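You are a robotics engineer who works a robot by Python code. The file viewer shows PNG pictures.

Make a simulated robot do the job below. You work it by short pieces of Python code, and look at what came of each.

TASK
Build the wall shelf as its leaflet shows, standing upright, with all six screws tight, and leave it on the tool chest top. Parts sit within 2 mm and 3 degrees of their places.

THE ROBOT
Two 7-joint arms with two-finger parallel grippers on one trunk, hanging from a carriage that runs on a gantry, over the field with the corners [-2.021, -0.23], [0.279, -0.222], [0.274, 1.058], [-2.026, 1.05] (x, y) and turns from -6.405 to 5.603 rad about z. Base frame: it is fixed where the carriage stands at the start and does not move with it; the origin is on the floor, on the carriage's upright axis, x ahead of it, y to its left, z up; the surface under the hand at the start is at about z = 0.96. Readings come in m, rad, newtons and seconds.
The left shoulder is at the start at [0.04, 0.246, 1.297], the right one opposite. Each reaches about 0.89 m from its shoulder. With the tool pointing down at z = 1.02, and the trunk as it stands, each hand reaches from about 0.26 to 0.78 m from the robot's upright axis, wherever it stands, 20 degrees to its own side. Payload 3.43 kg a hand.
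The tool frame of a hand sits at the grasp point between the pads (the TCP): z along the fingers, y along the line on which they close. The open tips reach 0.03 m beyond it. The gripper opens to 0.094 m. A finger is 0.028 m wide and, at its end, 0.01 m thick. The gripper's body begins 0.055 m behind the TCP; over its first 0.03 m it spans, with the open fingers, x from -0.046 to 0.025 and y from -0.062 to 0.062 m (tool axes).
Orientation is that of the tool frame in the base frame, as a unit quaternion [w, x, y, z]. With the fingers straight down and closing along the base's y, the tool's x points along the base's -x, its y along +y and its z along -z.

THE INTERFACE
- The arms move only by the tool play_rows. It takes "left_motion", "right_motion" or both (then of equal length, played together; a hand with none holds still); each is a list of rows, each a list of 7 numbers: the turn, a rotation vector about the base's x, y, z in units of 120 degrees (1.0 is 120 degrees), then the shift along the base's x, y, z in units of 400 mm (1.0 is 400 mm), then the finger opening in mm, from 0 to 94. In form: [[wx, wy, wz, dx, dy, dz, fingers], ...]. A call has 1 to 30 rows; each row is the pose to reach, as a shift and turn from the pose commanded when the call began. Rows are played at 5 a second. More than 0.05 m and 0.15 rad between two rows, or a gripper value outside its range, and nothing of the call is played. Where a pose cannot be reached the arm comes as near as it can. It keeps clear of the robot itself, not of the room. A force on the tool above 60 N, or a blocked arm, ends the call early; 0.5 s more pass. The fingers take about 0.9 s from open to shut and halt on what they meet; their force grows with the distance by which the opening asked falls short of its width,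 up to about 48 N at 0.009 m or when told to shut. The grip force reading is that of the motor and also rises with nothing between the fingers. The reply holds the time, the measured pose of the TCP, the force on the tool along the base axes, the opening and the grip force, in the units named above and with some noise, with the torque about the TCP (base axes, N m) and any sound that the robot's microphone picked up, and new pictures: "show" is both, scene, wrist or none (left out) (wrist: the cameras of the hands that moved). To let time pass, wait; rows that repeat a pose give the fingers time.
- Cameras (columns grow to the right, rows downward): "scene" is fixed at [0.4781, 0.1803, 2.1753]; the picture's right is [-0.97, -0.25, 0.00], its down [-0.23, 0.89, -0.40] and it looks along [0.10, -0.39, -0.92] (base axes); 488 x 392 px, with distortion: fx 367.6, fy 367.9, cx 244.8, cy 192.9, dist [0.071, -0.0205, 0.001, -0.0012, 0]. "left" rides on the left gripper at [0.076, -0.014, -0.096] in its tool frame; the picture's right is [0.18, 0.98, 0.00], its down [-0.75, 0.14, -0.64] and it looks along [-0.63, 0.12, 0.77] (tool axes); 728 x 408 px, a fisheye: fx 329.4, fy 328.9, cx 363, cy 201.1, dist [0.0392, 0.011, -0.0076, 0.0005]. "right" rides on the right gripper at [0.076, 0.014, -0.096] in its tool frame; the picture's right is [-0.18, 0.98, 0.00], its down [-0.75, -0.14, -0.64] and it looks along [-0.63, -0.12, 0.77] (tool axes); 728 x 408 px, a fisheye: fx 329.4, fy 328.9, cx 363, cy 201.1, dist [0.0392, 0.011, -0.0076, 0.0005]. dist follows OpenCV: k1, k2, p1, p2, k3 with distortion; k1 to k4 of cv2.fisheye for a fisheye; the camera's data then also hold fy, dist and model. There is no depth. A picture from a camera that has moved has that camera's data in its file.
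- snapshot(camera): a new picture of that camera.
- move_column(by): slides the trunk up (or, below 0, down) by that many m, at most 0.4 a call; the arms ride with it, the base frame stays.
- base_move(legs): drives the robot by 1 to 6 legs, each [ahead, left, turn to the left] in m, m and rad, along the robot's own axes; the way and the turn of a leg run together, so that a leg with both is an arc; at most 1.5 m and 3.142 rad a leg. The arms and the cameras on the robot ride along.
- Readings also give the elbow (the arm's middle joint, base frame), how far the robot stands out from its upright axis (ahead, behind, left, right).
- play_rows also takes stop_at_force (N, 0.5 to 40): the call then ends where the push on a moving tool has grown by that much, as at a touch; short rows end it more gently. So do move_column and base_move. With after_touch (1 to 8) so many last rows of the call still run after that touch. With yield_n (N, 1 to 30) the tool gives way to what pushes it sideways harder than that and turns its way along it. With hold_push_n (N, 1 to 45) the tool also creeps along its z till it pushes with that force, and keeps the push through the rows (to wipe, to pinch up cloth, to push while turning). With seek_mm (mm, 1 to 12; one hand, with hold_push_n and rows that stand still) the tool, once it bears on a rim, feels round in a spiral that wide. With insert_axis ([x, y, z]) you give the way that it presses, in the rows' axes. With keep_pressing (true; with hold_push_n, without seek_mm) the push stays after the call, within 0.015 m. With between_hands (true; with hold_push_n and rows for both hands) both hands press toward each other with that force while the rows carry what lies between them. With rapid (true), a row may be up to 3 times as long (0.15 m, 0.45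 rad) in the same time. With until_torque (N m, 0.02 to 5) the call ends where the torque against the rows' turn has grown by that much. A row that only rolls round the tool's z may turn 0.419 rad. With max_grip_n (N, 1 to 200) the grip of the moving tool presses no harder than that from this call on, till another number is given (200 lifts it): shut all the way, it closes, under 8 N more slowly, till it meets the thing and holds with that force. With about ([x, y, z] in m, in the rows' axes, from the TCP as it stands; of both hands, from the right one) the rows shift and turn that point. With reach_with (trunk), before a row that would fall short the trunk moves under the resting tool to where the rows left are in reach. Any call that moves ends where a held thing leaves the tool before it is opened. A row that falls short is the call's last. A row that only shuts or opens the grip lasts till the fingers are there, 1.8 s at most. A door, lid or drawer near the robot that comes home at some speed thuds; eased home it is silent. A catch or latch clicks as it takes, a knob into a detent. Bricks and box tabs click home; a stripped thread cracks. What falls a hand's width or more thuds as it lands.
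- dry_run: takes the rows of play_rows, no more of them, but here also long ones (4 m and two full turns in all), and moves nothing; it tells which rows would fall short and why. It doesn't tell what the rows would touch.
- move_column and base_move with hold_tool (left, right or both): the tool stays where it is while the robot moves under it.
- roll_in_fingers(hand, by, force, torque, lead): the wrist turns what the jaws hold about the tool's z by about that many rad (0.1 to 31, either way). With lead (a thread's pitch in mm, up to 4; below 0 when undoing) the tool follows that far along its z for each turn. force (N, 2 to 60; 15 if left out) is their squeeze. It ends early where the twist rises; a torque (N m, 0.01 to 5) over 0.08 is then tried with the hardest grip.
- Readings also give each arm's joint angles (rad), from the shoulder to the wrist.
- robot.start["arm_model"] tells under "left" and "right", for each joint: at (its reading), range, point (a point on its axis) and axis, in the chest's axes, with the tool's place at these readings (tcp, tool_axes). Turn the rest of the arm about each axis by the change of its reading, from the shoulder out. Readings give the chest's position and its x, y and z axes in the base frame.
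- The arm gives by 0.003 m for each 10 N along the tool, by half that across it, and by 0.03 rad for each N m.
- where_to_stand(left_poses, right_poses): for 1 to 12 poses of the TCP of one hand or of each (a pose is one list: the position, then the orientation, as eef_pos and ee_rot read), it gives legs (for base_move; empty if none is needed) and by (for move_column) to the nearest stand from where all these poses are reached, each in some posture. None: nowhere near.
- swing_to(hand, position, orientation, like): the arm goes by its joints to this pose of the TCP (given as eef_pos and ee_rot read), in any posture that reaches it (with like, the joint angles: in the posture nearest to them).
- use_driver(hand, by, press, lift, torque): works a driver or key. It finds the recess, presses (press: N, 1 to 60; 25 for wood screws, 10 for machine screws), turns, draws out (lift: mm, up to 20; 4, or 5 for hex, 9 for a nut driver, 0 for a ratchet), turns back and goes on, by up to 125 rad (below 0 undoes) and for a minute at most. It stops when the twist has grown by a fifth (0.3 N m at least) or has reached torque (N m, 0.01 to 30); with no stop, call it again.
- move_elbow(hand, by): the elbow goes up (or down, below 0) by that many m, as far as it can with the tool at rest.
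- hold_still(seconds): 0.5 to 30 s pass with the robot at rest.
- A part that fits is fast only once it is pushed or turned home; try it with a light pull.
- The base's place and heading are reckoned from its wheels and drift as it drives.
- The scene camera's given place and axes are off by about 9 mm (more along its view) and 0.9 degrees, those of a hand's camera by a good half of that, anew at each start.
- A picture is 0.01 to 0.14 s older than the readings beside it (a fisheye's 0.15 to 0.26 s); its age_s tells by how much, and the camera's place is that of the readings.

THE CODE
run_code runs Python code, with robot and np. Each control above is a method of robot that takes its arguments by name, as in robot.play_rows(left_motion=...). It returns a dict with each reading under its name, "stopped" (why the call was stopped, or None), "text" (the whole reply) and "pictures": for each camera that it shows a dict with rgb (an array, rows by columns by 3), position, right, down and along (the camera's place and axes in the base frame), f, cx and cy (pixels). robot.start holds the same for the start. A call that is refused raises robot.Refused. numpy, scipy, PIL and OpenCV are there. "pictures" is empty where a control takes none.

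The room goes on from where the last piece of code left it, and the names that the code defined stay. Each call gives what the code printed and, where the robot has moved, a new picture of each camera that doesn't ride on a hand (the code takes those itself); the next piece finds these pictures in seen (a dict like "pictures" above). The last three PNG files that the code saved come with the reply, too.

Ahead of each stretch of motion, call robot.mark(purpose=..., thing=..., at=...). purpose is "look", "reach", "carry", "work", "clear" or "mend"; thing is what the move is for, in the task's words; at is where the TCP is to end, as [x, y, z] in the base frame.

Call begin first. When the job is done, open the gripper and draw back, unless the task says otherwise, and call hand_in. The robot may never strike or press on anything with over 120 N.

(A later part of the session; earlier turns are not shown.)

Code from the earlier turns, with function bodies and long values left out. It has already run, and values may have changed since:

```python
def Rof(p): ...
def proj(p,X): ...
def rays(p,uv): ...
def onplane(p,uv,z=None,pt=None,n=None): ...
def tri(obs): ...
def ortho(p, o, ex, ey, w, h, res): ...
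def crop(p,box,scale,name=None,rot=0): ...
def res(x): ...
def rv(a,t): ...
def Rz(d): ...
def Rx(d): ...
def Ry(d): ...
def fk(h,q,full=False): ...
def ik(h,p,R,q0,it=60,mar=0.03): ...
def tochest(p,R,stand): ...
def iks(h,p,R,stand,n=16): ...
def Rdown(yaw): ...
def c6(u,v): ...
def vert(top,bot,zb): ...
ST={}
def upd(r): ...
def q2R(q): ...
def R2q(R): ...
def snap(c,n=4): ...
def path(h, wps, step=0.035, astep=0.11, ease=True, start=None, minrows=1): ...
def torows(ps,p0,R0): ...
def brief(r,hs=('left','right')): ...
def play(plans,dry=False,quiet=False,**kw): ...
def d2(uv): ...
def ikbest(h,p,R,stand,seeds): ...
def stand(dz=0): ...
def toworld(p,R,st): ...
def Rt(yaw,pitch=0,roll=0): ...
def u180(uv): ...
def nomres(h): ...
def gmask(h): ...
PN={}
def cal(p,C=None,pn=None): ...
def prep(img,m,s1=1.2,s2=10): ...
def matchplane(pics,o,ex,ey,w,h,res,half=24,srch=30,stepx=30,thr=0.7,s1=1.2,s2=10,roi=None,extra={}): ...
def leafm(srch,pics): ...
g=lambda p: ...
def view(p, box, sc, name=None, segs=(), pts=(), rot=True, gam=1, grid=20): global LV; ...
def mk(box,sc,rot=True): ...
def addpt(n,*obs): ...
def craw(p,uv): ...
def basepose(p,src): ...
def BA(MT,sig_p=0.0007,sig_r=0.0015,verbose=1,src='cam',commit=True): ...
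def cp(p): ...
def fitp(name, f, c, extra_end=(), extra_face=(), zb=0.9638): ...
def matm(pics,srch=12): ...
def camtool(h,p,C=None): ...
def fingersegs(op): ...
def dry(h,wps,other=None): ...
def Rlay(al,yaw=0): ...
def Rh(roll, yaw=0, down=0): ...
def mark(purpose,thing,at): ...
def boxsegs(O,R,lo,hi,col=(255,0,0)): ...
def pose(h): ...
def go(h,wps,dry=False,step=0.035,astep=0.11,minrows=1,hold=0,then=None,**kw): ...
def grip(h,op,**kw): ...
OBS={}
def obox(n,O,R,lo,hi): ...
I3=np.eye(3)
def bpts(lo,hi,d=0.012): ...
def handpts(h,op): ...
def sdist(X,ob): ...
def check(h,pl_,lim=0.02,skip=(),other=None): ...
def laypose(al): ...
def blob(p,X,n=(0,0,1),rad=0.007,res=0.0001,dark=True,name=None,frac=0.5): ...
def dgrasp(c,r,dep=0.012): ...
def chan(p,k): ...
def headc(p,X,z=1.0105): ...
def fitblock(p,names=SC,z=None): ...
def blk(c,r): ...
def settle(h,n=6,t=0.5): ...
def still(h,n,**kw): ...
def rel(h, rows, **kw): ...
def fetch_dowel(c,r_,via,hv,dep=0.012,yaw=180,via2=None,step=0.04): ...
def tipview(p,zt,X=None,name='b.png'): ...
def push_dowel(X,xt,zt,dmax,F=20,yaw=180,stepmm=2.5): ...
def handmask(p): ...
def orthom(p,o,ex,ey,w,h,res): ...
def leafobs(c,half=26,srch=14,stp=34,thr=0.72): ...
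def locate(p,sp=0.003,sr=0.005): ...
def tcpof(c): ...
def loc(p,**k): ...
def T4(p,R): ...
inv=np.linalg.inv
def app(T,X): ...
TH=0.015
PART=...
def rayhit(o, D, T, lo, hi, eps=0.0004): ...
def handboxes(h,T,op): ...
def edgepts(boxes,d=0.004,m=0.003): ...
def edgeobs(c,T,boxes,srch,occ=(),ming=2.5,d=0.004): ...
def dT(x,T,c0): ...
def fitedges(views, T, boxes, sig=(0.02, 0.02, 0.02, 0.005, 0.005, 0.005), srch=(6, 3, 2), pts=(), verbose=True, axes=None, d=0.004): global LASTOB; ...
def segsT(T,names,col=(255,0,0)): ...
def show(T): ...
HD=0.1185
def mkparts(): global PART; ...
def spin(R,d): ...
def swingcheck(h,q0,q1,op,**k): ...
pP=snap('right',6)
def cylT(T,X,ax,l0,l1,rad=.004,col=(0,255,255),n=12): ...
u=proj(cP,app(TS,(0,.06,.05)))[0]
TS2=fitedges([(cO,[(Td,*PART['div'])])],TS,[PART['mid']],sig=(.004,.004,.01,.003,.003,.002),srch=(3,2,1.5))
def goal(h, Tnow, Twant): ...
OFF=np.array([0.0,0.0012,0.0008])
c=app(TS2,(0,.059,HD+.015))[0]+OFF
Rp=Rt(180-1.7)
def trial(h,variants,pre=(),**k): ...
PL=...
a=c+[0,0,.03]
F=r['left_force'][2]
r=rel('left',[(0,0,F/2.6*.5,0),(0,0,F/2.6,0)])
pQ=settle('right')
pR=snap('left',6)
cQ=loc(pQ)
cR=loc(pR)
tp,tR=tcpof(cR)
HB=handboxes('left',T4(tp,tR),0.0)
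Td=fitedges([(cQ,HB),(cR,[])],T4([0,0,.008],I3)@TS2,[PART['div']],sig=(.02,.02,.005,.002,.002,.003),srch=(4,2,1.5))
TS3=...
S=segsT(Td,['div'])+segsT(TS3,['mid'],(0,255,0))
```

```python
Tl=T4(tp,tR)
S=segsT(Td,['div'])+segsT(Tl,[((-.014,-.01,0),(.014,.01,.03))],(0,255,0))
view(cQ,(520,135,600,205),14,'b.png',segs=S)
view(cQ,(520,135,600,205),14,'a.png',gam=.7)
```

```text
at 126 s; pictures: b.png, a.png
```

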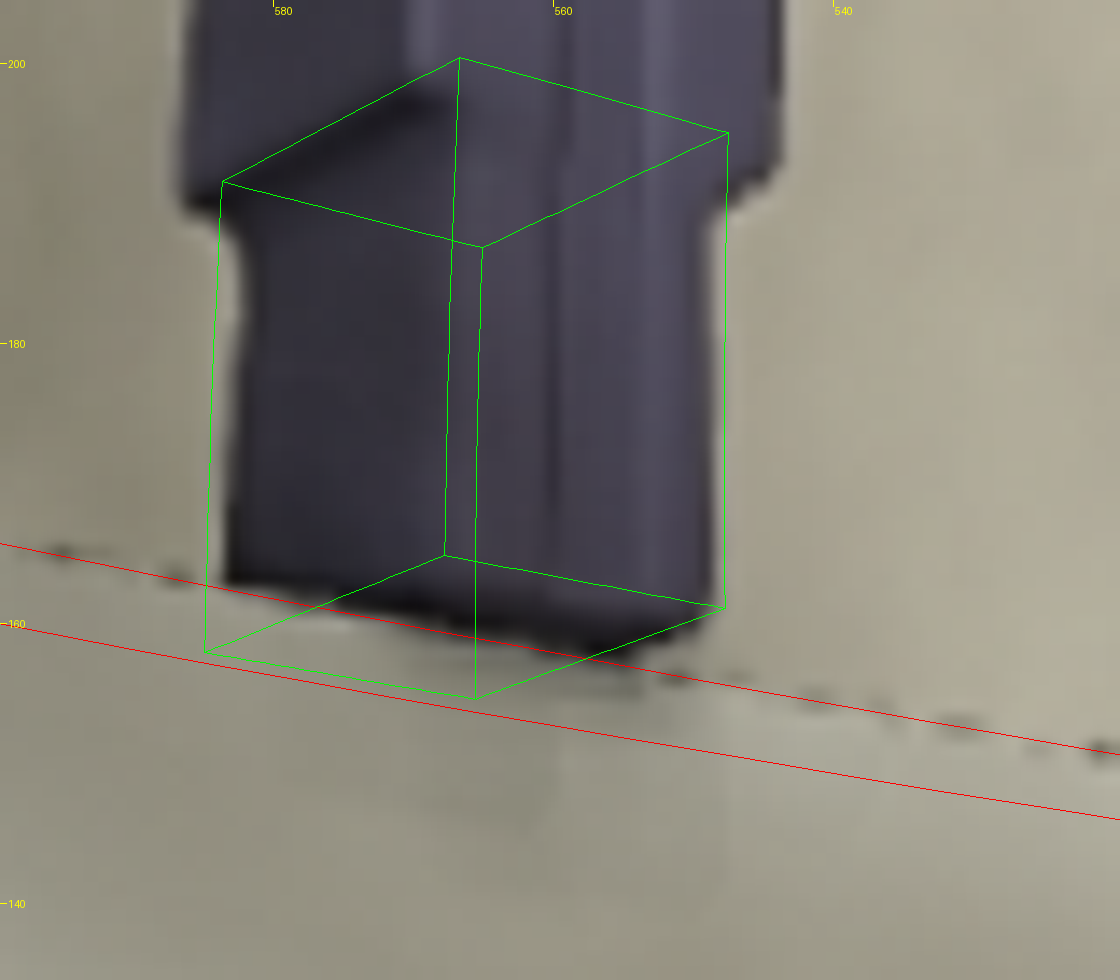

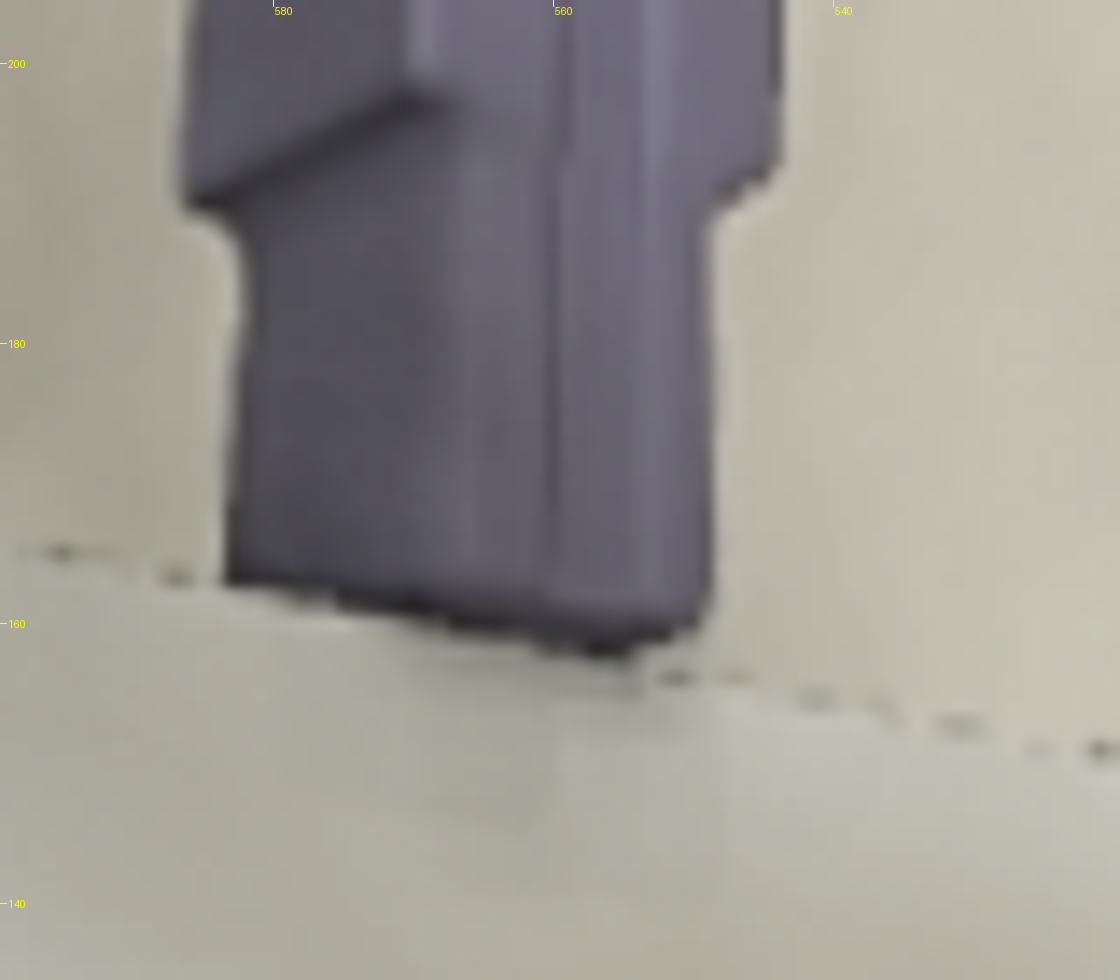

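```python
mark('work','divider',tp-[0,0,.008])
zs=pose('left')[0][2]
r=rel('left',[(0.11*d,0.18*d,-d,0) for d in (4,8,12,15,18,20,20,20)])
print('sank',(zs-pose('left')[0][2])*1000)
pq=snap('right',3); view(cal(pq,pn=PN[pQ['id']]),(490,0,650,60),9,'b.png',segs=S)
```

```text
t=127.6 stopped=None
 left p=[0.3334, -0.223, 1.1322] q=[0.002, 1.0, -0.018, -0.001] F=[2.2, 7.5, 50.3] T=[0.43, -0.19, 0.05] open=0.0 gf=36.5 j=[0.28, 0.1, -0.83, 1.62, 1.01, -1.89, -1.8]
 left_mean force: [1.92, 6.9, 49.08]
 right_mean force: [0.16, 0.45, -0.22]
 left joints allow a turn about the tool's z of: [2.269, -0.873]
sank 0.3120589831147047
at 128 s; pictures: scene, b.png
```

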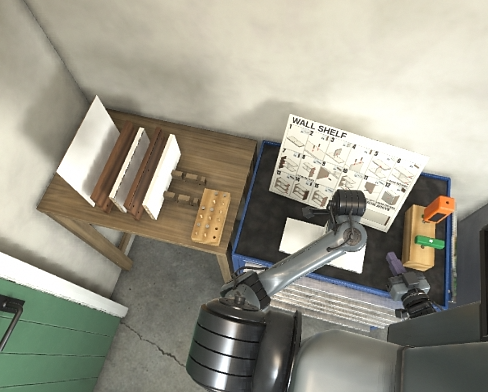

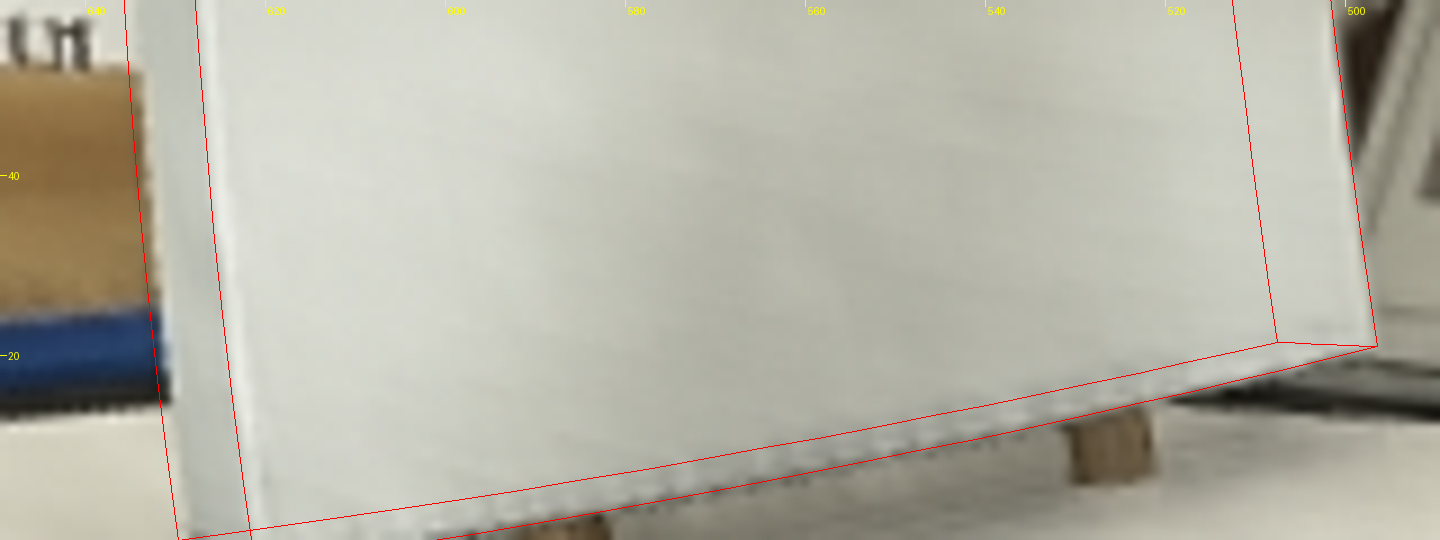

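```python
r=rel('left',[(0.5,1.5,0,0),(1,3,-.5,0),(1,3,-.5,0),(1,3,-.5,0),(1,3,-.5,0)])
print('sank',(zs-pose('left')[0][2])*1000)
pq=snap('right',3); view(cal(pq,pn=PN[pQ['id']]),(490,0,650,60),9,'b.png',segs=S)
```

```text
t=128.7 stopped=None
 left p=[0.3343, -0.2222, 1.1323] q=[0.005, 1.0, -0.018, -0.002] F=[0.9, 0.9, 48.1] T=[0.27, -0.15, 0.04] open=0.0 gf=37.1 j=[0.28, 0.1, -0.83, 1.63, 1.02, -1.89, -1.8]
 left_mean force: [0.19, 2.22, 47.85]
 right_mean force: [-0.24, 0.46, 0.41]
 left joints allow a turn about the tool's z of: [2.269, -0.873]
sank 2.150823258535439
at 129 s; pictures: scene, b.png
```

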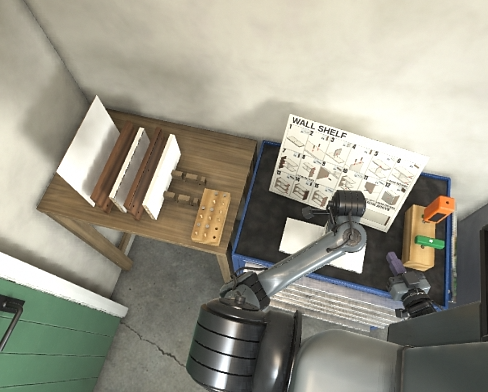

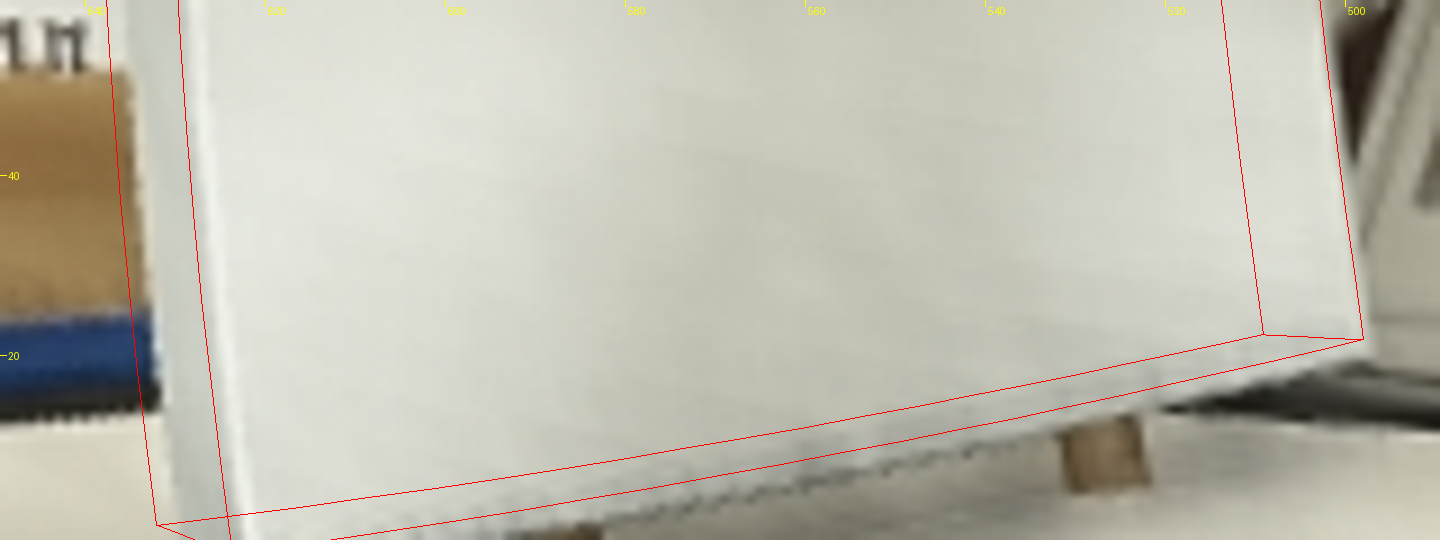

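```python
r=rel('left',[(-1.5,-3,10,0),(-3.2,-6.6,21,0),(-3.2,-5,26,0),(-2.5,12,26,0),(-2.2,30,26,0),(-2.2,30,22,0)])
zs=ST['left_eef_pos'][2]; print(zs)
r=rel('left',[(0,0,-1.5,0)]+[(0.15*d,0.3*d,-1.5-d,0) for d in (4,8,12,15,18,21,21,21)])
print('sank',(zs-r['left_eef_pos'][2])*1000-1.5)
pq=snap('right',3); view(cal(pq,pn=PN[pQ['id']]),(490,0,650,60),9,'b.png')
```

```text
t=130.3 stopped=None
 left p=[0.3355, -0.1861, 1.1336] q=[0.002, 1.0, -0.019, 0.001] F=[1.0, -0.2, -1.5] T=[0.0, -0.01, 0.0] open=0.0 gf=37.7 j=[0.26, 0.18, -0.93, 1.75, 1.04, -1.93, -1.72]
 left joints allow a turn about the tool's z of: [2.269, -0.524]
1.1336
t=132.1 stopped=None
 left p=[0.3357, -0.1851, 1.1308] q=[0.005, 1.0, -0.018, -0.003] F=[0.4, 4.8, 50.0] T=[0.18, -0.12, 0.03] open=0.0 gf=37.1 j=[0.23, 0.18, -0.92, 1.75, 1.04, -1.91, -1.73]
 left_mean force: [0.33, 4.9, 50.45]
 right_mean force: [0.51, -0.18, -0.22]
 left joints allow a turn about the tool's z of: [2.269, -0.698]
sank 1.2999999999999137
at 132 s; pictures: scene, b.png
```

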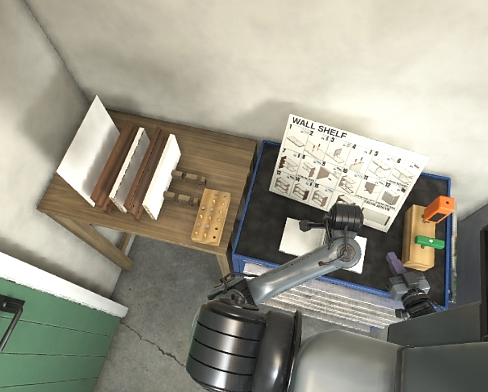

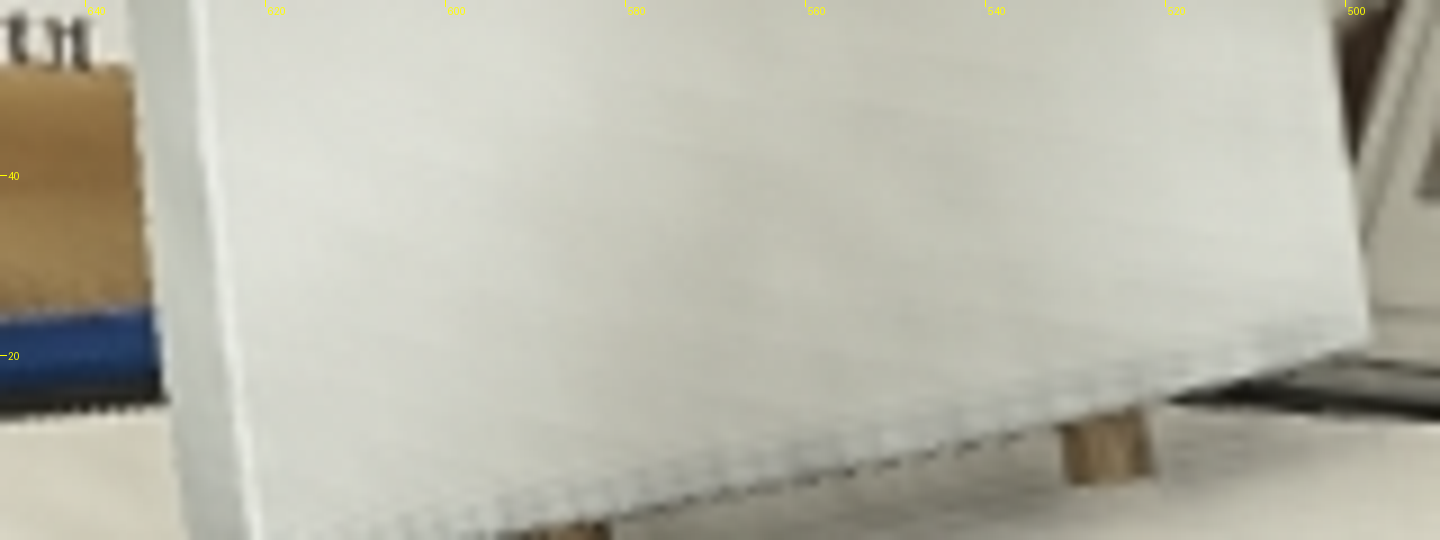

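```python
mark('clear','divider',pose('left')[0]+[0,0,.03])
r=rel('left',[(-1.5,-3,10,0),(-3.2,-6.4,22,0),(-3.2,-12,34,0),(0,-25,48,0)])
def both(nl=6):
    a=settle('left',nl); b=snap('right',nl); b['settled']=True; return loc(a),loc(b)
def HBs(h,c=None):
    p,R=pose(h) if c is None else tcpof(c); return handboxes(h,T4(p,R),ST[h+'_opening'])
cR,cQ=both(); HB=HBs('left',cR)
Td=fitedges([(cQ,HB),(cR,[])],Td,[PART['div']],sig=(.02,.02,.005,.002,.002,.003),srch=(4,2,1.5))
TS3=fitedges([(cQ,HB+[(Td,*PART['div'])]),(cR,[(Td,*PART['div'])])],TS3,[PART['mid']],sig=(.002,.002,.01,.003,.003,.001),srch=(4,2,1.5)); show(TS3); show(inv(TS3)@Td); print(app(inv(TS3)@Td,[(0,.03,0),(0,.088,0)]))
view(cR,(200,60,520,260),4.5,'a.png',gam=.5)
```

```text
t=133.3 stopped=None
 left p=[0.3383, -0.2061, 1.1588] q=[0.001, 1.0, -0.018, 0.001] F=[-0.2, -0.1, -0.6] T=[0.0, -0.03, 0.02] open=0.0 gf=36.9 j=[0.3, 0.18, -0.89, 1.76, 0.96, -1.99, -1.68]
 left joints allow a turn about the tool's z of: [2.094, -0.524]
located left 138 0.07 [-1.6 -0.   4.2 -0.1 -1.4 -1.5]
located right 180 0.06 [-5.5 -3.1 -1.3 -1.1  3.9 -5. ]
delta (mrad,mm) [-7.7 -0.2 -2.3  0.1  0.5 -1. ] sd [1.59 0.88 1.35 0.06 0.07 0.1 ] [(134, 0.48), (139, 0.31)]
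delta (mrad,mm) [-0.7 -0.3  0.2  0.1  0.1 -0. ] sd [1.71 0.81 1.1  0.28 0.08 0.09] [(58, 0.13), (47, 0.12)]
[ 0.3323 -0.2858  0.972 ] rotvec deg [-0.03 -0.06 -1.62]
[-0.      0.0001  0.0076] rotvec deg [-0.31 -0.06  0.08]
[[-0.0001  0.0301  0.0074]
 [-0.0001  0.0881  0.0071]]
at 134 s; pictures: scene, a.png
```

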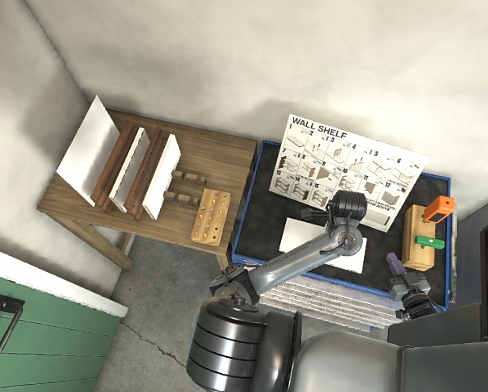

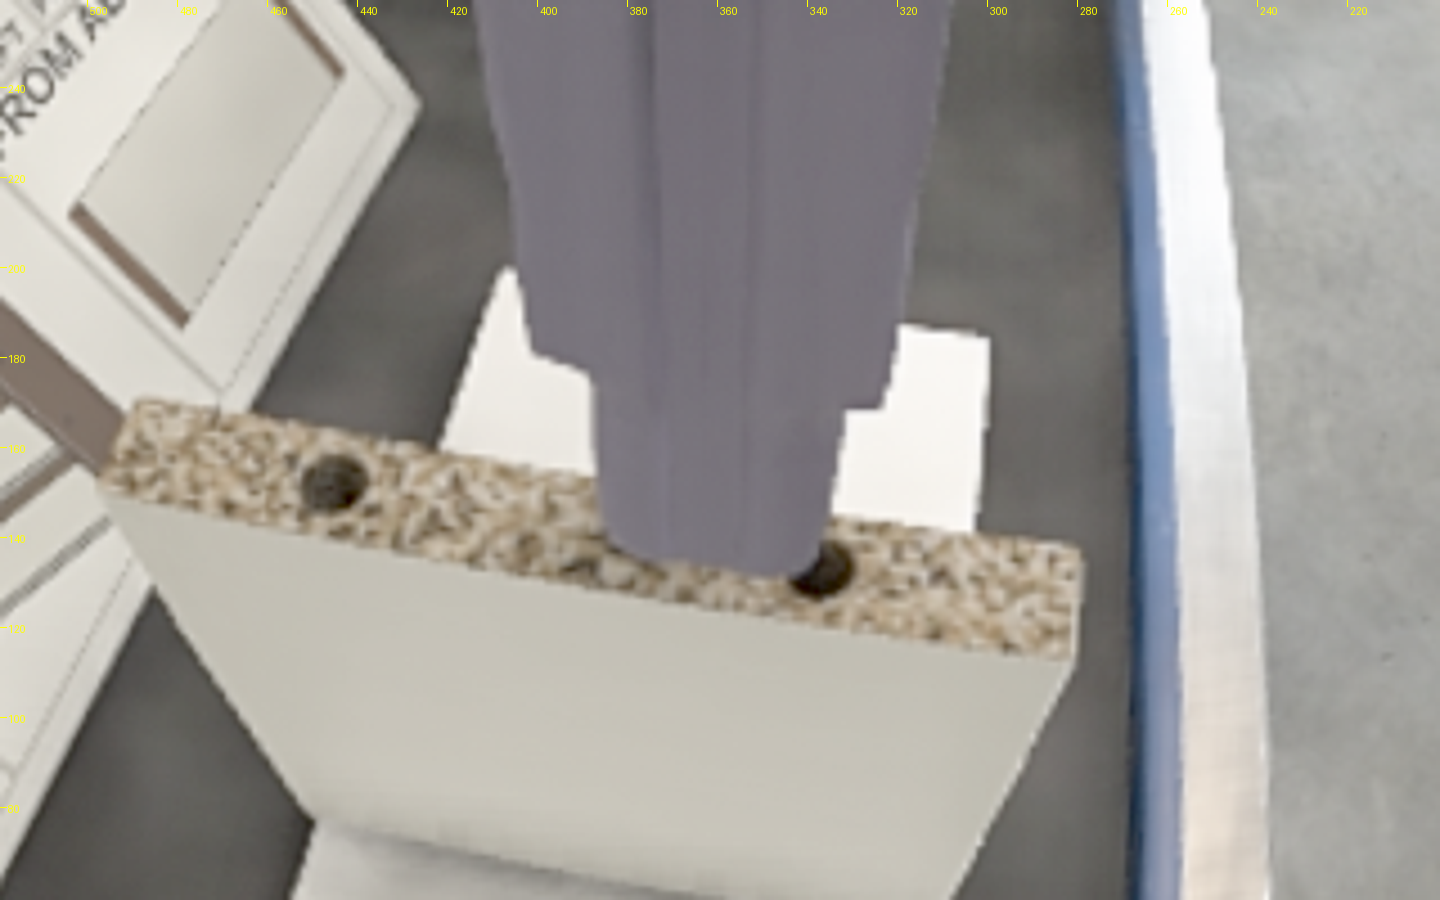

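```python
TD=Td.copy(); OBS['div']=(TD[:3,3],TD[:3,:3],*map(np.array,PART['div']))
HT=[app(TD,(0,.03,HD))[0],app(TD,(0,.088,HD))[0]]; print(HT)
hv=HT[0]+OFF+[0,0,.068]
p=fetch_dowel(0,2,[((0.42,-0.21,1.165),Rt(180)),((0.62,-0.21,1.09),Rt(180))],hv,via2=[((0.62,-0.22,1.10),Rt(180)),((0.42,-0.245,1.175),Rt(180))])
if p is not None:
    c=cal(p); X,dm=blob(c,HT[0]+OFF,rad=.0065); print(X,dm,(X-pose('left')[0])*1000); tipview(p,0.048,X)
```

```text
[array([ 0.3329, -0.255 ,  1.0979]), array([ 0.3344, -0.197 ,  1.0976])]
dry(15 rows): every row is in reach
t=137.5 stopped=None
 left p=[0.6843, -0.2121, 1.0357] q=[0.001, 1.0, -0.002, 0.0] F=[0.4, -0.7, 3.0] T=[0.06, -0.02, -0.03] open=0.0059 gf=47.9 j=[0.11, 0.01, 0.31, 1.44, 0.76, -1.54, -2.64]
 left_mean force: [0.25, 0.23, 2.48]
 right_mean force: [0.38, 0.07, -0.08]
 left joints allow a turn about the tool's z of: [2.967, -6.283]
grasp err [0.1486 0.4807 0.2371]
t=140.6 stopped=None
 left p=[0.3313, -0.2546, 1.1647] q=[-0.003, 1.0, 0.004, 0.001] F=[0.4, 0.4, 0.1] T=[-0.03, -0.01, -0.01] open=0.0059 gf=48.3 j=[0.34, 0.06, -0.74, 1.61, 0.8, -1.95, -1.64]
 left joints allow a turn about the tool's z of: [2.094, -0.698]
[ 0.3332 -0.2539  1.0987] 0.008724348685390104 [ -0.066    0.483  -66.1657]
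at 141 s; pictures: scene, b.png
```

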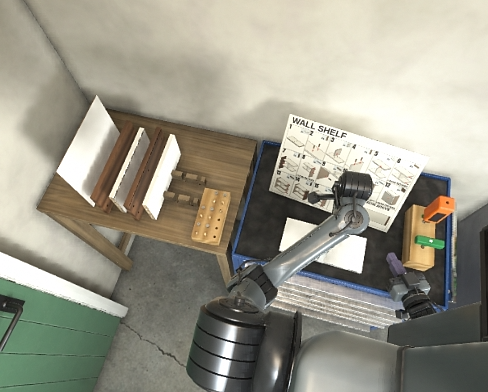

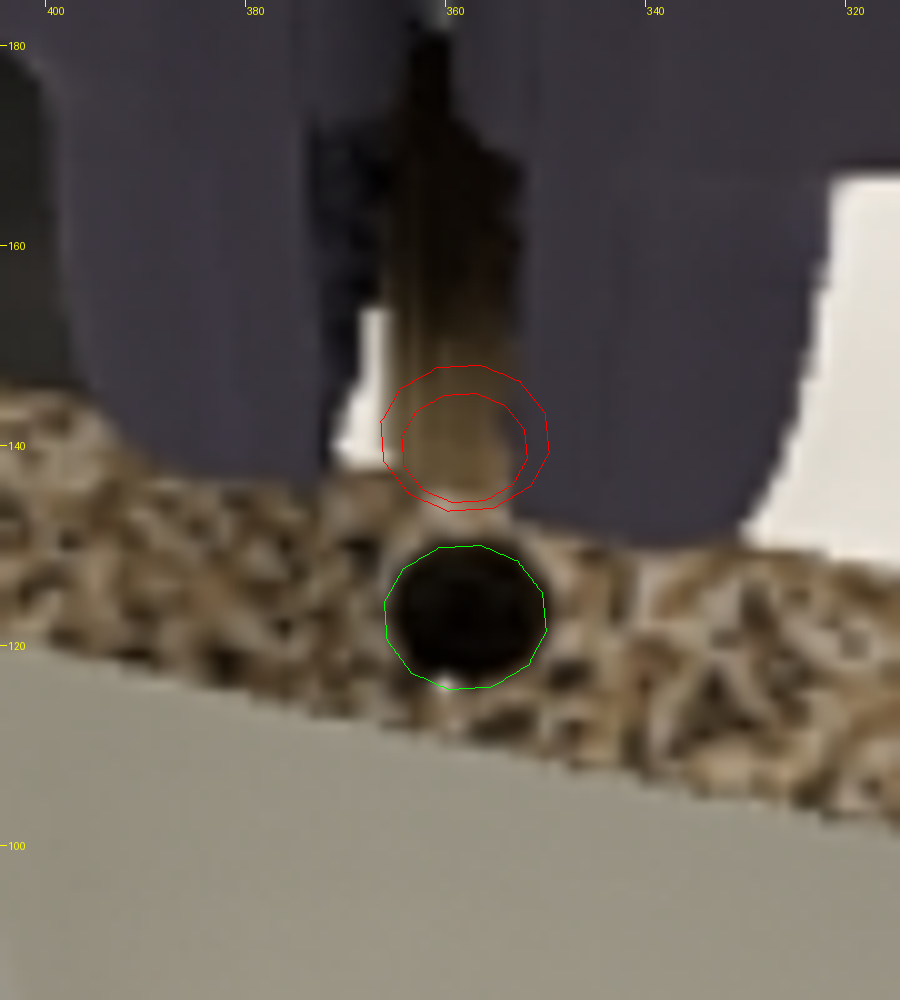

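```python
KJ=np.array([1.,1,1,1,1,1,1])
def jac(h):
    st=stand(); p,R,pts,axs=fk(h,np.array(ST[h+'_joint angles']),True); Rb=Rz(st[2])
    return Rb@np.cross(axs,p-pts).T,Rb@axs.T
def push_dowel(X,xt,zt,dmax,F=20,yaw=180,stepmm=2.5,ff=(0,0),yt=0):
    R=Rt(yaw); off=R@np.array([xt,yt,zt]); a=X-off
    mark('work','dowel',a-[0,0,dmax/1000])
    tp,tR=pose('left'); h0=tp[2]-a[2]
    PL=[(a+[0,0,max(.004,h0*.55)],R,0),(a+[0,0,.004],R,0),(a+[0,0,.002],R,0)]
    n=int(np.ceil((dmax+F/2.5+2)/stepmm))
    for k in range(n):
        d=k*stepmm+.5; e=0.48*max(0,d-2); PL.append((a+np.array([ff[0]*e,ff[1]*e,-d])/1000,R,0))
    r=play({'left':PL},stop_at_force=F)
    t=pose('left')[0]; print('offset from nominal touch (mm): cam',(t-a)*1000,'read',(np.array(r['left_eef_pos'])-a)*1000)
    return r
def dowelview(c,T,Xs,ax=2,hs=(0,.01,.02),name='b.png',sc=12,w=50):
    u=proj(c,app(T,np.mean(Xs,0)+np.eye(3)[ax]*np.mean(hs)))[0]; S=[]
    for X in Xs:
        for h_ in hs: S+=cylT(T,X,ax,h_,h_)[:12]
    view(c,(u[0]-w,u[1]-30,u[0]+w,u[1]+35),sc,name,segs=S)
Jv,Jw=jac('left'); print((Jv@Jv.T)[:,2]/(Jv@Jv.T)[2,2])
r=push_dowel(X,-0.0004,0.048,15,ff=(.16,.36))
pq=settle('right'); cq=loc(pq); dowelview(cq,TD,[(0,.03,HD),(0,.088,HD)])
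```

```text
[-0.383 -0.637  1.   ]
t=144.5 stopped=stopped in row 13 (left hand): the force on the tool changed by as much as was asked; the commanded pose now lies on the row's line, as far along as the tool got
 left p=[0.3316, -0.2515, 1.1369] q=[0.004, 1.0, 0.0, -0.001] F=[0.2, 1.0, -2.6] T=[-0.06, -0.01, -0.01] open=0.0059 gf=47.8 j=[0.28, 0.02, -0.7, 1.57, 0.78, -1.85, -1.67]
 left joints allow a turn about the tool's z of: [2.094, -0.873]
 stopped in row 13 (left hand): the force on the tool changed by as much as was asked; the commanded pose now lies on the row's line, as far along as the tool got
offset from nominal touch (mm): cam [ -0.5296   2.5688 -10.5707] read [-2.0333  2.3812 -9.8008]
located right 181 0.06 [-5.5 -3.2 -1.3 -1.1  4.  -5. ]
at 145 s; pictures: scene, b.png
```

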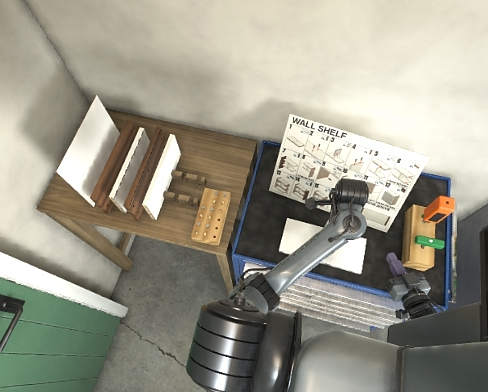

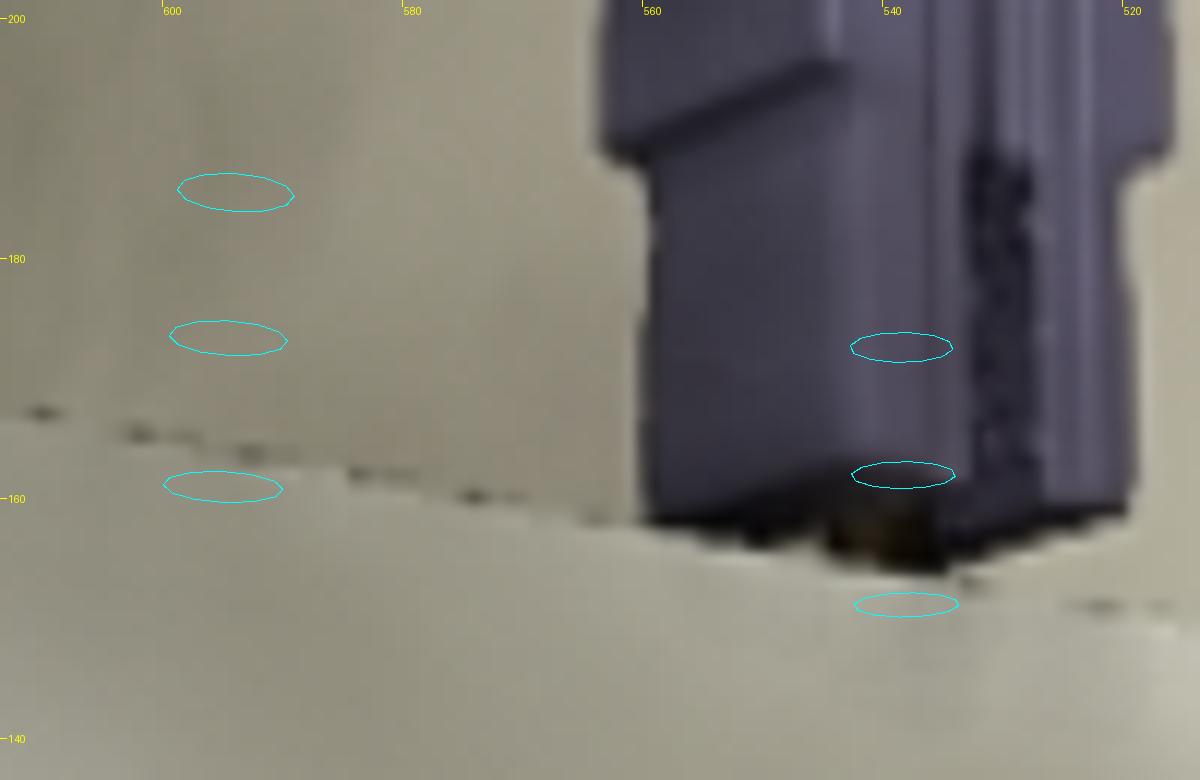

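```python
FF=(0.16,0.36)
def pressrows(s,Fend,F0=0,n=None,ff=FF,base=(0,0,0),op=0,hold=2):
    # rows (mm) that push a part s mm further while the force grows from F0 to Fend
    tot=s+Fend/2.45; n=n or int(np.ceil(tot/4.5)); rows=[]
    for d in np.linspace(0,tot,n+1)[1:]:
        e=d if d<F0/2.45 else F0/2.45+(d-F0/2.45)*(Fend-F0)/2.45/max(tot-F0/2.45,1e-6)
        rows.append((base[0]+ff[0]*e,base[1]+ff[1]*e,base[2]-d,op))
    return rows+[rows[-1]]*hold
def unload(h,F,up,ff=FF,op=0):
    e=F/2.45
    return rel(h,[(-ff[0]*e*.5,-ff[1]*e*.5,e*.5,op),(-ff[0]*e,-ff[1]*e,e+1,op),(-ff[0]*e,-ff[1]*e,e+up,op)])
z_touch=1.0987+0.0198+0.033; dz=(z_touch-pose('left')[0][2])*1000; print(dz)
r=rel('left',[(0,0,0,18),(0,0,dz*.7,18),(0,0,dz+4,18),(0,0,dz+4,0),(0,0,dz,0)]+pressrows(10,48,22,base=(0,0,dz)))
print('tool sank',(z_touch-r['left_eef_pos'][2])*1000,(z_touch-pose('left')[0][2])*1000)
r=unload('left',r['left_force'][2],14)
pq=settle('right'); cq=loc(pq)
TD=fitedges([(cq,HBs('left'))],TD,[PART['div']],sig=(.005,.005,.003,.002,.002,.002),srch=(4,2,1.5)); show(inv(TS3)@TD)
dowelview(cq,TD,[(0,.03,HD),(0,.088,HD)])
```

```text
15.180859430956817
t=148.9 stopped=None
 left p=[0.3338, -0.252, 1.142] q=[0.008, 1.0, -0.001, -0.002] F=[-0.2, 0.0, 40.8] T=[-0.03, 0.01, 0.0] open=0.0 gf=36.0 j=[0.27, 0.03, -0.7, 1.6, 0.76, -1.85, -1.65]
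 left_mean force: [-0.68, 0.18, 41.11]
 right_mean force: [0.06, 0.47, -0.08]
 left joints allow a turn about the tool's z of: [2.269, -0.873]
tool sank 9.500000000000064 9.982233264433038
t=150.0 stopped=None
 left p=[0.3329, -0.2502, 1.1539] q=[0.0, 1.0, -0.002, 0.003] F=[-0.6, 0.3, 0.0] T=[0.02, -0.01, 0.0] open=0.0 gf=35.7 j=[0.3, 0.04, -0.71, 1.61, 0.75, -1.91, -1.62]
 left joints allow a turn about the tool's z of: [2.094, -0.698]
located right 182 0.06 [-5.4 -3.1 -1.3 -1.1  3.9 -5. ]
delta (mrad,mm) [13.  -2.7 -3.8  2.1  0.9  0. ] sd [2.05 3.92 2.61 0.25 0.16 0.08] [(134, 0.23)]
[0.002  0.0018 0.0068] rotvec deg [ 0.44 -0.2  -0.14]
at 150 s; pictures: scene, b.png
```

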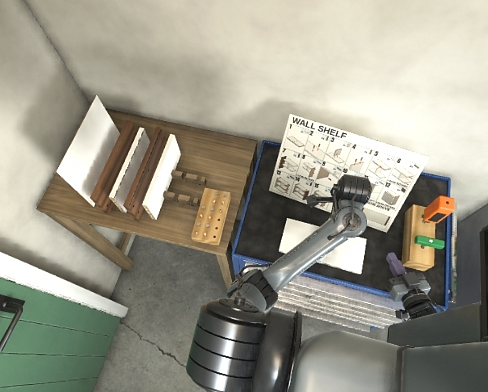

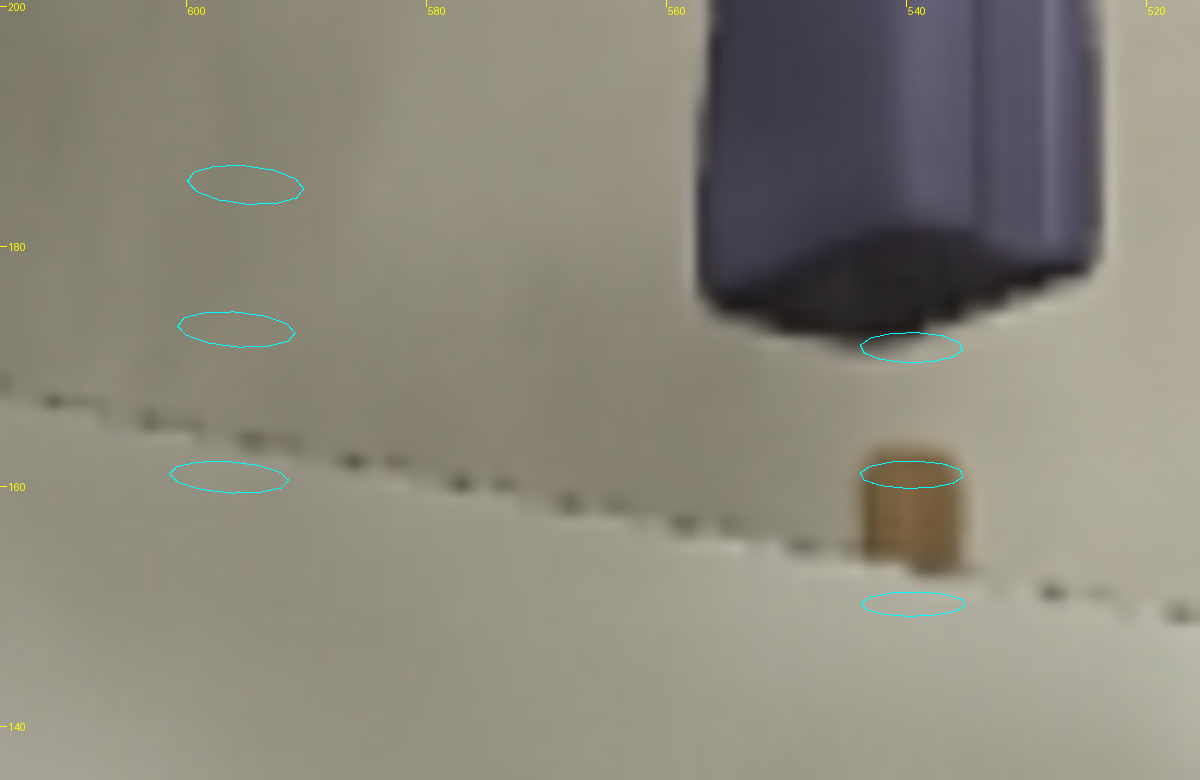

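```python
HT=[app(TD,(0,.03,HD))[0],app(TD,(0,.088,HD))[0]]; print(HT)
hv=HT[1]+OFF+[0,0,.069]
p=fetch_dowel(0,3,[((0.42,-0.245,1.165),Rt(180)),((0.62,-0.24,1.09),Rt(180))],hv,dep=0.011,via2=[((0.62,-0.23,1.10),Rt(180)),((0.42,-0.2,1.175),Rt(180))])
if p is not None:
    c=cal(p); X,dm=blob(c,HT[1]+OFF,rad=.0065); print(X,dm,(X-pose('left')[0])*1000); tipview(p,0.049,X)
```

```text
[array([ 0.3347, -0.2549,  1.0975]), array([ 0.3365, -0.1969,  1.098 ])]
dry(15 rows): every row is in reach
t=154.1 stopped=None
 left p=[0.6877, -0.2417, 1.0362] q=[0.0, 1.0, 0.0, -0.003] F=[-0.7, -0.3, 1.0] T=[-0.04, 0.0, -0.02] open=0.0061 gf=47.8 j=[0.17, 0.03, 0.32, 1.37, 0.56, -1.54, -2.46]
 left_mean force: [0.03, -0.18, -0.19]
 right_mean force: [0.0, 0.04, -0.16]
 left joints allow a turn about the tool's z of: [2.967, -6.283]
grasp err [0.6252 1.6136 0.1366]
t=157.3 stopped=None
 left p=[0.3355, -0.1987, 1.1677] q=[-0.002, 1.0, 0.002, 0.002] F=[0.4, -0.6, 1.1] T=[0.03, 0.02, 0.01] open=0.0061 gf=48.1 j=[0.23, 0.15, -0.8, 1.82, 0.73, -1.98, -1.49]
 left joints allow a turn about the tool's z of: [2.094, -0.524]
[ 0.3359 -0.1946  1.0988] 0.008264558994726688 [ -0.8732   3.4143 -69.0622]
at 158 s; pictures: scene, b.png
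```

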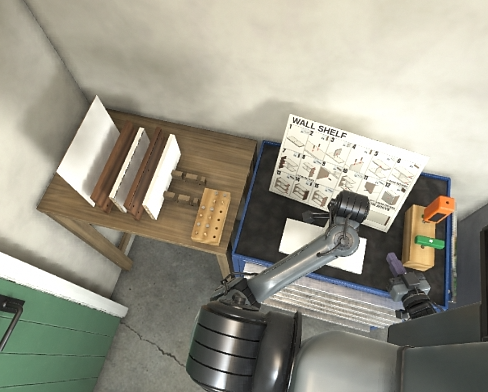

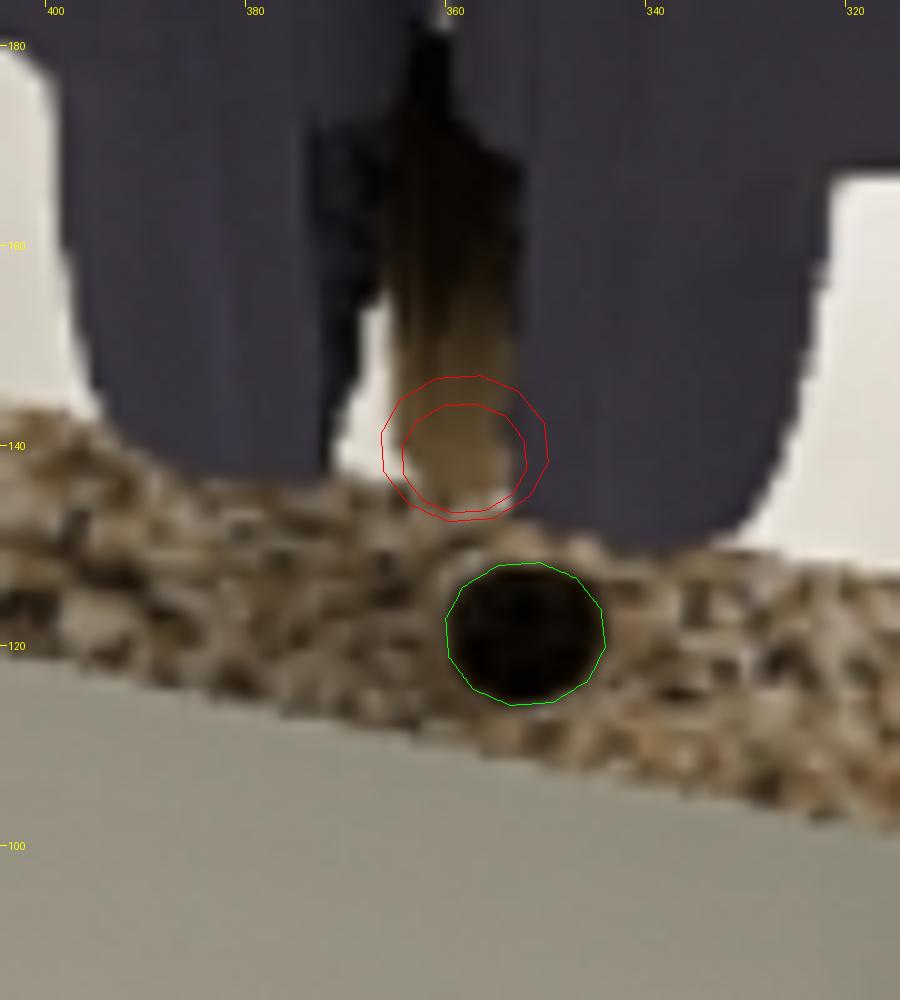

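```python
def press_home(X,depth,Fend=50,ff=FF,up=14,prot=0.0103):
    top=X[2]+0.030-depth; z_touch=top+0.033; dz=(z_touch-pose('left')[0][2])*1000
    r=rel('left',[(0,0,0,18),(0,0,dz*.7,18),(0,0,dz+4,18),(0,0,dz+4,0),(0,0,dz,0)]+pressrows((top-X[2]-prot)*1000+1.5,Fend,22,base=(0,0,dz),ff=ff))
    print('dowel stands out (mm):',((r['left_eef_pos'][2]+pose('left')[0][2])/2-0.033-X[2])*1000)
    return unload('left',r['left_force'][2],up,ff=ff)
r=push_dowel(X,-0.0009,0.049,15,F=18,ff=(.05,.12),yt=-0.0003)
dep=X[2]+0.049-(r['left_eef_pos'][2]+pose('left')[0][2])/2; print(dep)
if dep>0.006:
    r=press_home(X,dep)
    pq=settle('right'); cq=loc(pq)
    TD=fitedges([(cq,HBs('left'))],TD,[PART['div']],sig=(.005,.005,.003,.002,.002,.002),srch=(4,2,1.5)); show(inv(TS3)@TD)
    dowelview(cq,TD,[(0,.03,HD),(0,.088,HD)])
```

```text
t=160.9 stopped=stopped in row 12 (left hand): the force on the tool changed by as much as was asked; the commanded pose now lies on the row's line, as far along as the tool got
 left p=[0.3356, -0.1947, 1.1372] q=[-0.001, 1.0, -0.001, -0.002] F=[0.5, 0.3, -3.0] T=[-0.01, 0.03, -0.01] open=0.0061 gf=48.3 j=[0.17, 0.12, -0.76, 1.77, 0.73, -1.88, -1.54]
 left joints allow a turn about the tool's z of: [2.269, -0.698]
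 stopped in row 12 (left hand): the force on the tool changed by as much as was asked; the commanded pose now lies on the row's line, as far along as the tool got
offset from nominal touch (mm): cam [  0.5556   0.7566 -10.7934] read [ -1.2295   0.1954 -10.5715]
0.010682460276505212
t=165.0 stopped=None
 left p=[0.3378, -0.1921, 1.1398] q=[0.007, 1.0, -0.001, -0.005] F=[-0.4, 3.0, 44.7] T=[0.08, 0.02, 0.02] open=0.0003 gf=36.1 j=[0.15, 0.13, -0.76, 1.8, 0.71, -1.87, -1.52]
 left_mean force: [-1.71, 3.14, 44.32]
 right_mean force: [0.47, 0.04, 0.04]
 left joints allow a turn about the tool's z of: [2.269, -0.698]
dowel stands out (mm): 8.503893364730342
t=166.0 stopped=None
 left p=[0.3356, -0.1952, 1.1529] q=[0.002, 1.0, -0.001, 0.001] F=[-0.5, -0.2, 0.8] T=[0.02, -0.01, -0.04] open=0.0003 gf=36.1 j=[0.18, 0.14, -0.77, 1.82, 0.69, -1.93, -1.49]
 left joints allow a turn about the tool's z of: [2.094, -0.524]
located right 187 0.06 [-5.4 -3.  -1.2 -1.1  3.9 -5. ]
delta (mrad,mm) [-7.3  2.  -1.4  1.5  1.5 -0.2] sd [2.07 3.85 2.18 0.25 0.16 0.08] [(134, 0.25)]
[0.0033 0.003  0.0071] rotvec deg [ 0.02 -0.1  -0.22]
at 167 s; pictures: scene, b.png
```

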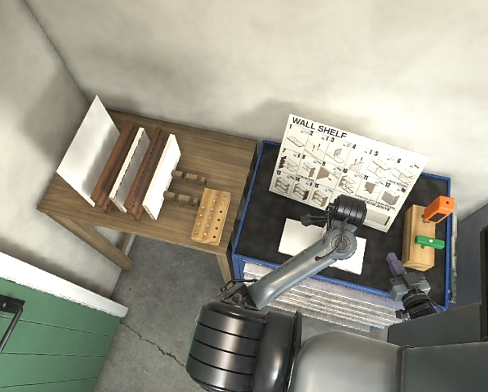

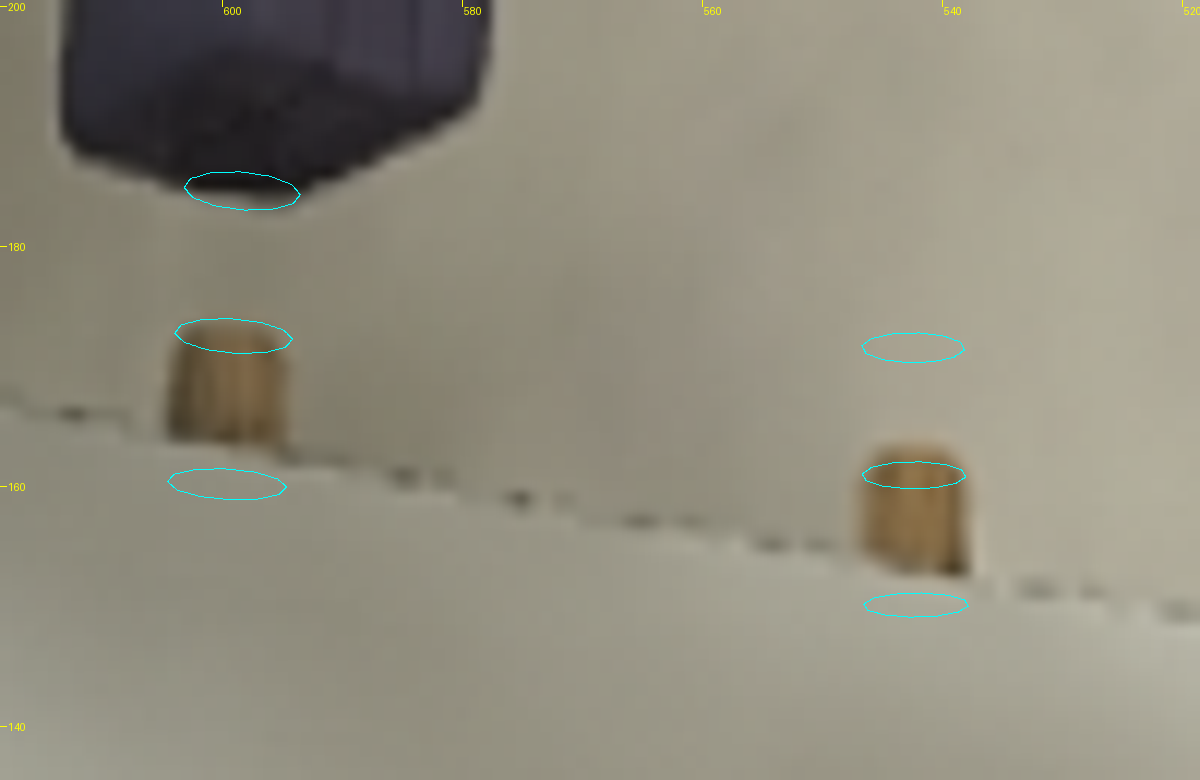

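```python
DS=0.1305; mkparts()
TS3=T4([0.0033,0.003,0],I3)@TS3; TD=T4([0,0,.0071],I3)@TS3
OBS['div']=(TD[:3,3],TD[:3,:3],np.array(PART['div'][0]),np.array(PART['div'][1])+[0,0,.012]); OBS['mid']=(TS3[:3,3],TS3[:3,:3],*map(np.array,PART['mid']))
Rrack=np.array([[0,-1.,0],[0,0,1],[-1,0,0]]).T   # shelves in the rack: X=-y, Y=+z, Z=-x
Ttop=T4(np.array([0.9092,-0.307,0.9642])-Rrack@np.array([0,0,HD+TH/2]),Rrack)
gt=app(Ttop,(0.030,DS-0.043,HD+TH/2))[0]; print(gt)
pre=gt+[0,0,0.095]
wp=[((0.45,-0.21,1.17),Rt(175),20),((0.75,-0.28,1.17),Rt(120),34),(pre,Rt(90),34)]
PL=path('left',wp,step=0.045,astep=0.13); check('left',PL); d=play({'left':PL+[(gt,Rt(90),34)]},dry=True)
if 'short' not in d['text']:
    mark('reach','top panel',gt)
    r=play({'left':PL}); pT=settle('left'); cT=cal(pT); print((pose('left')[0]-pre)*1000)
    Ttop2=fitedges([(cT,[])],Ttop,[PART['top']],sig=(.002,.01,.005,.002,.003,.001),srch=(4,2,1.5)); show(inv(Ttop)@Ttop2)
    view(cT,(0,0,728,408),2,'a.png',segs=segsT(Ttop2,['top'])+boxsegs(*OBS['s1'],(0,255,0)))
```

```text
[ 0.9092 -0.337   1.0517]
rows 15 close: {('tip', 'div'): (0.0176, 0)}
dry(16 rows): left hand would fall short: row 15, 16 (row 15: joint 7 at its end (1 is at the shoulder); short by 0.005 m and 0.017 rad; the last pose is in reach with the trunk moved by -0.05 m; with reach_with the robot looks for a place from which the rows are in reach)
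at 167 s; pictures: scene
```

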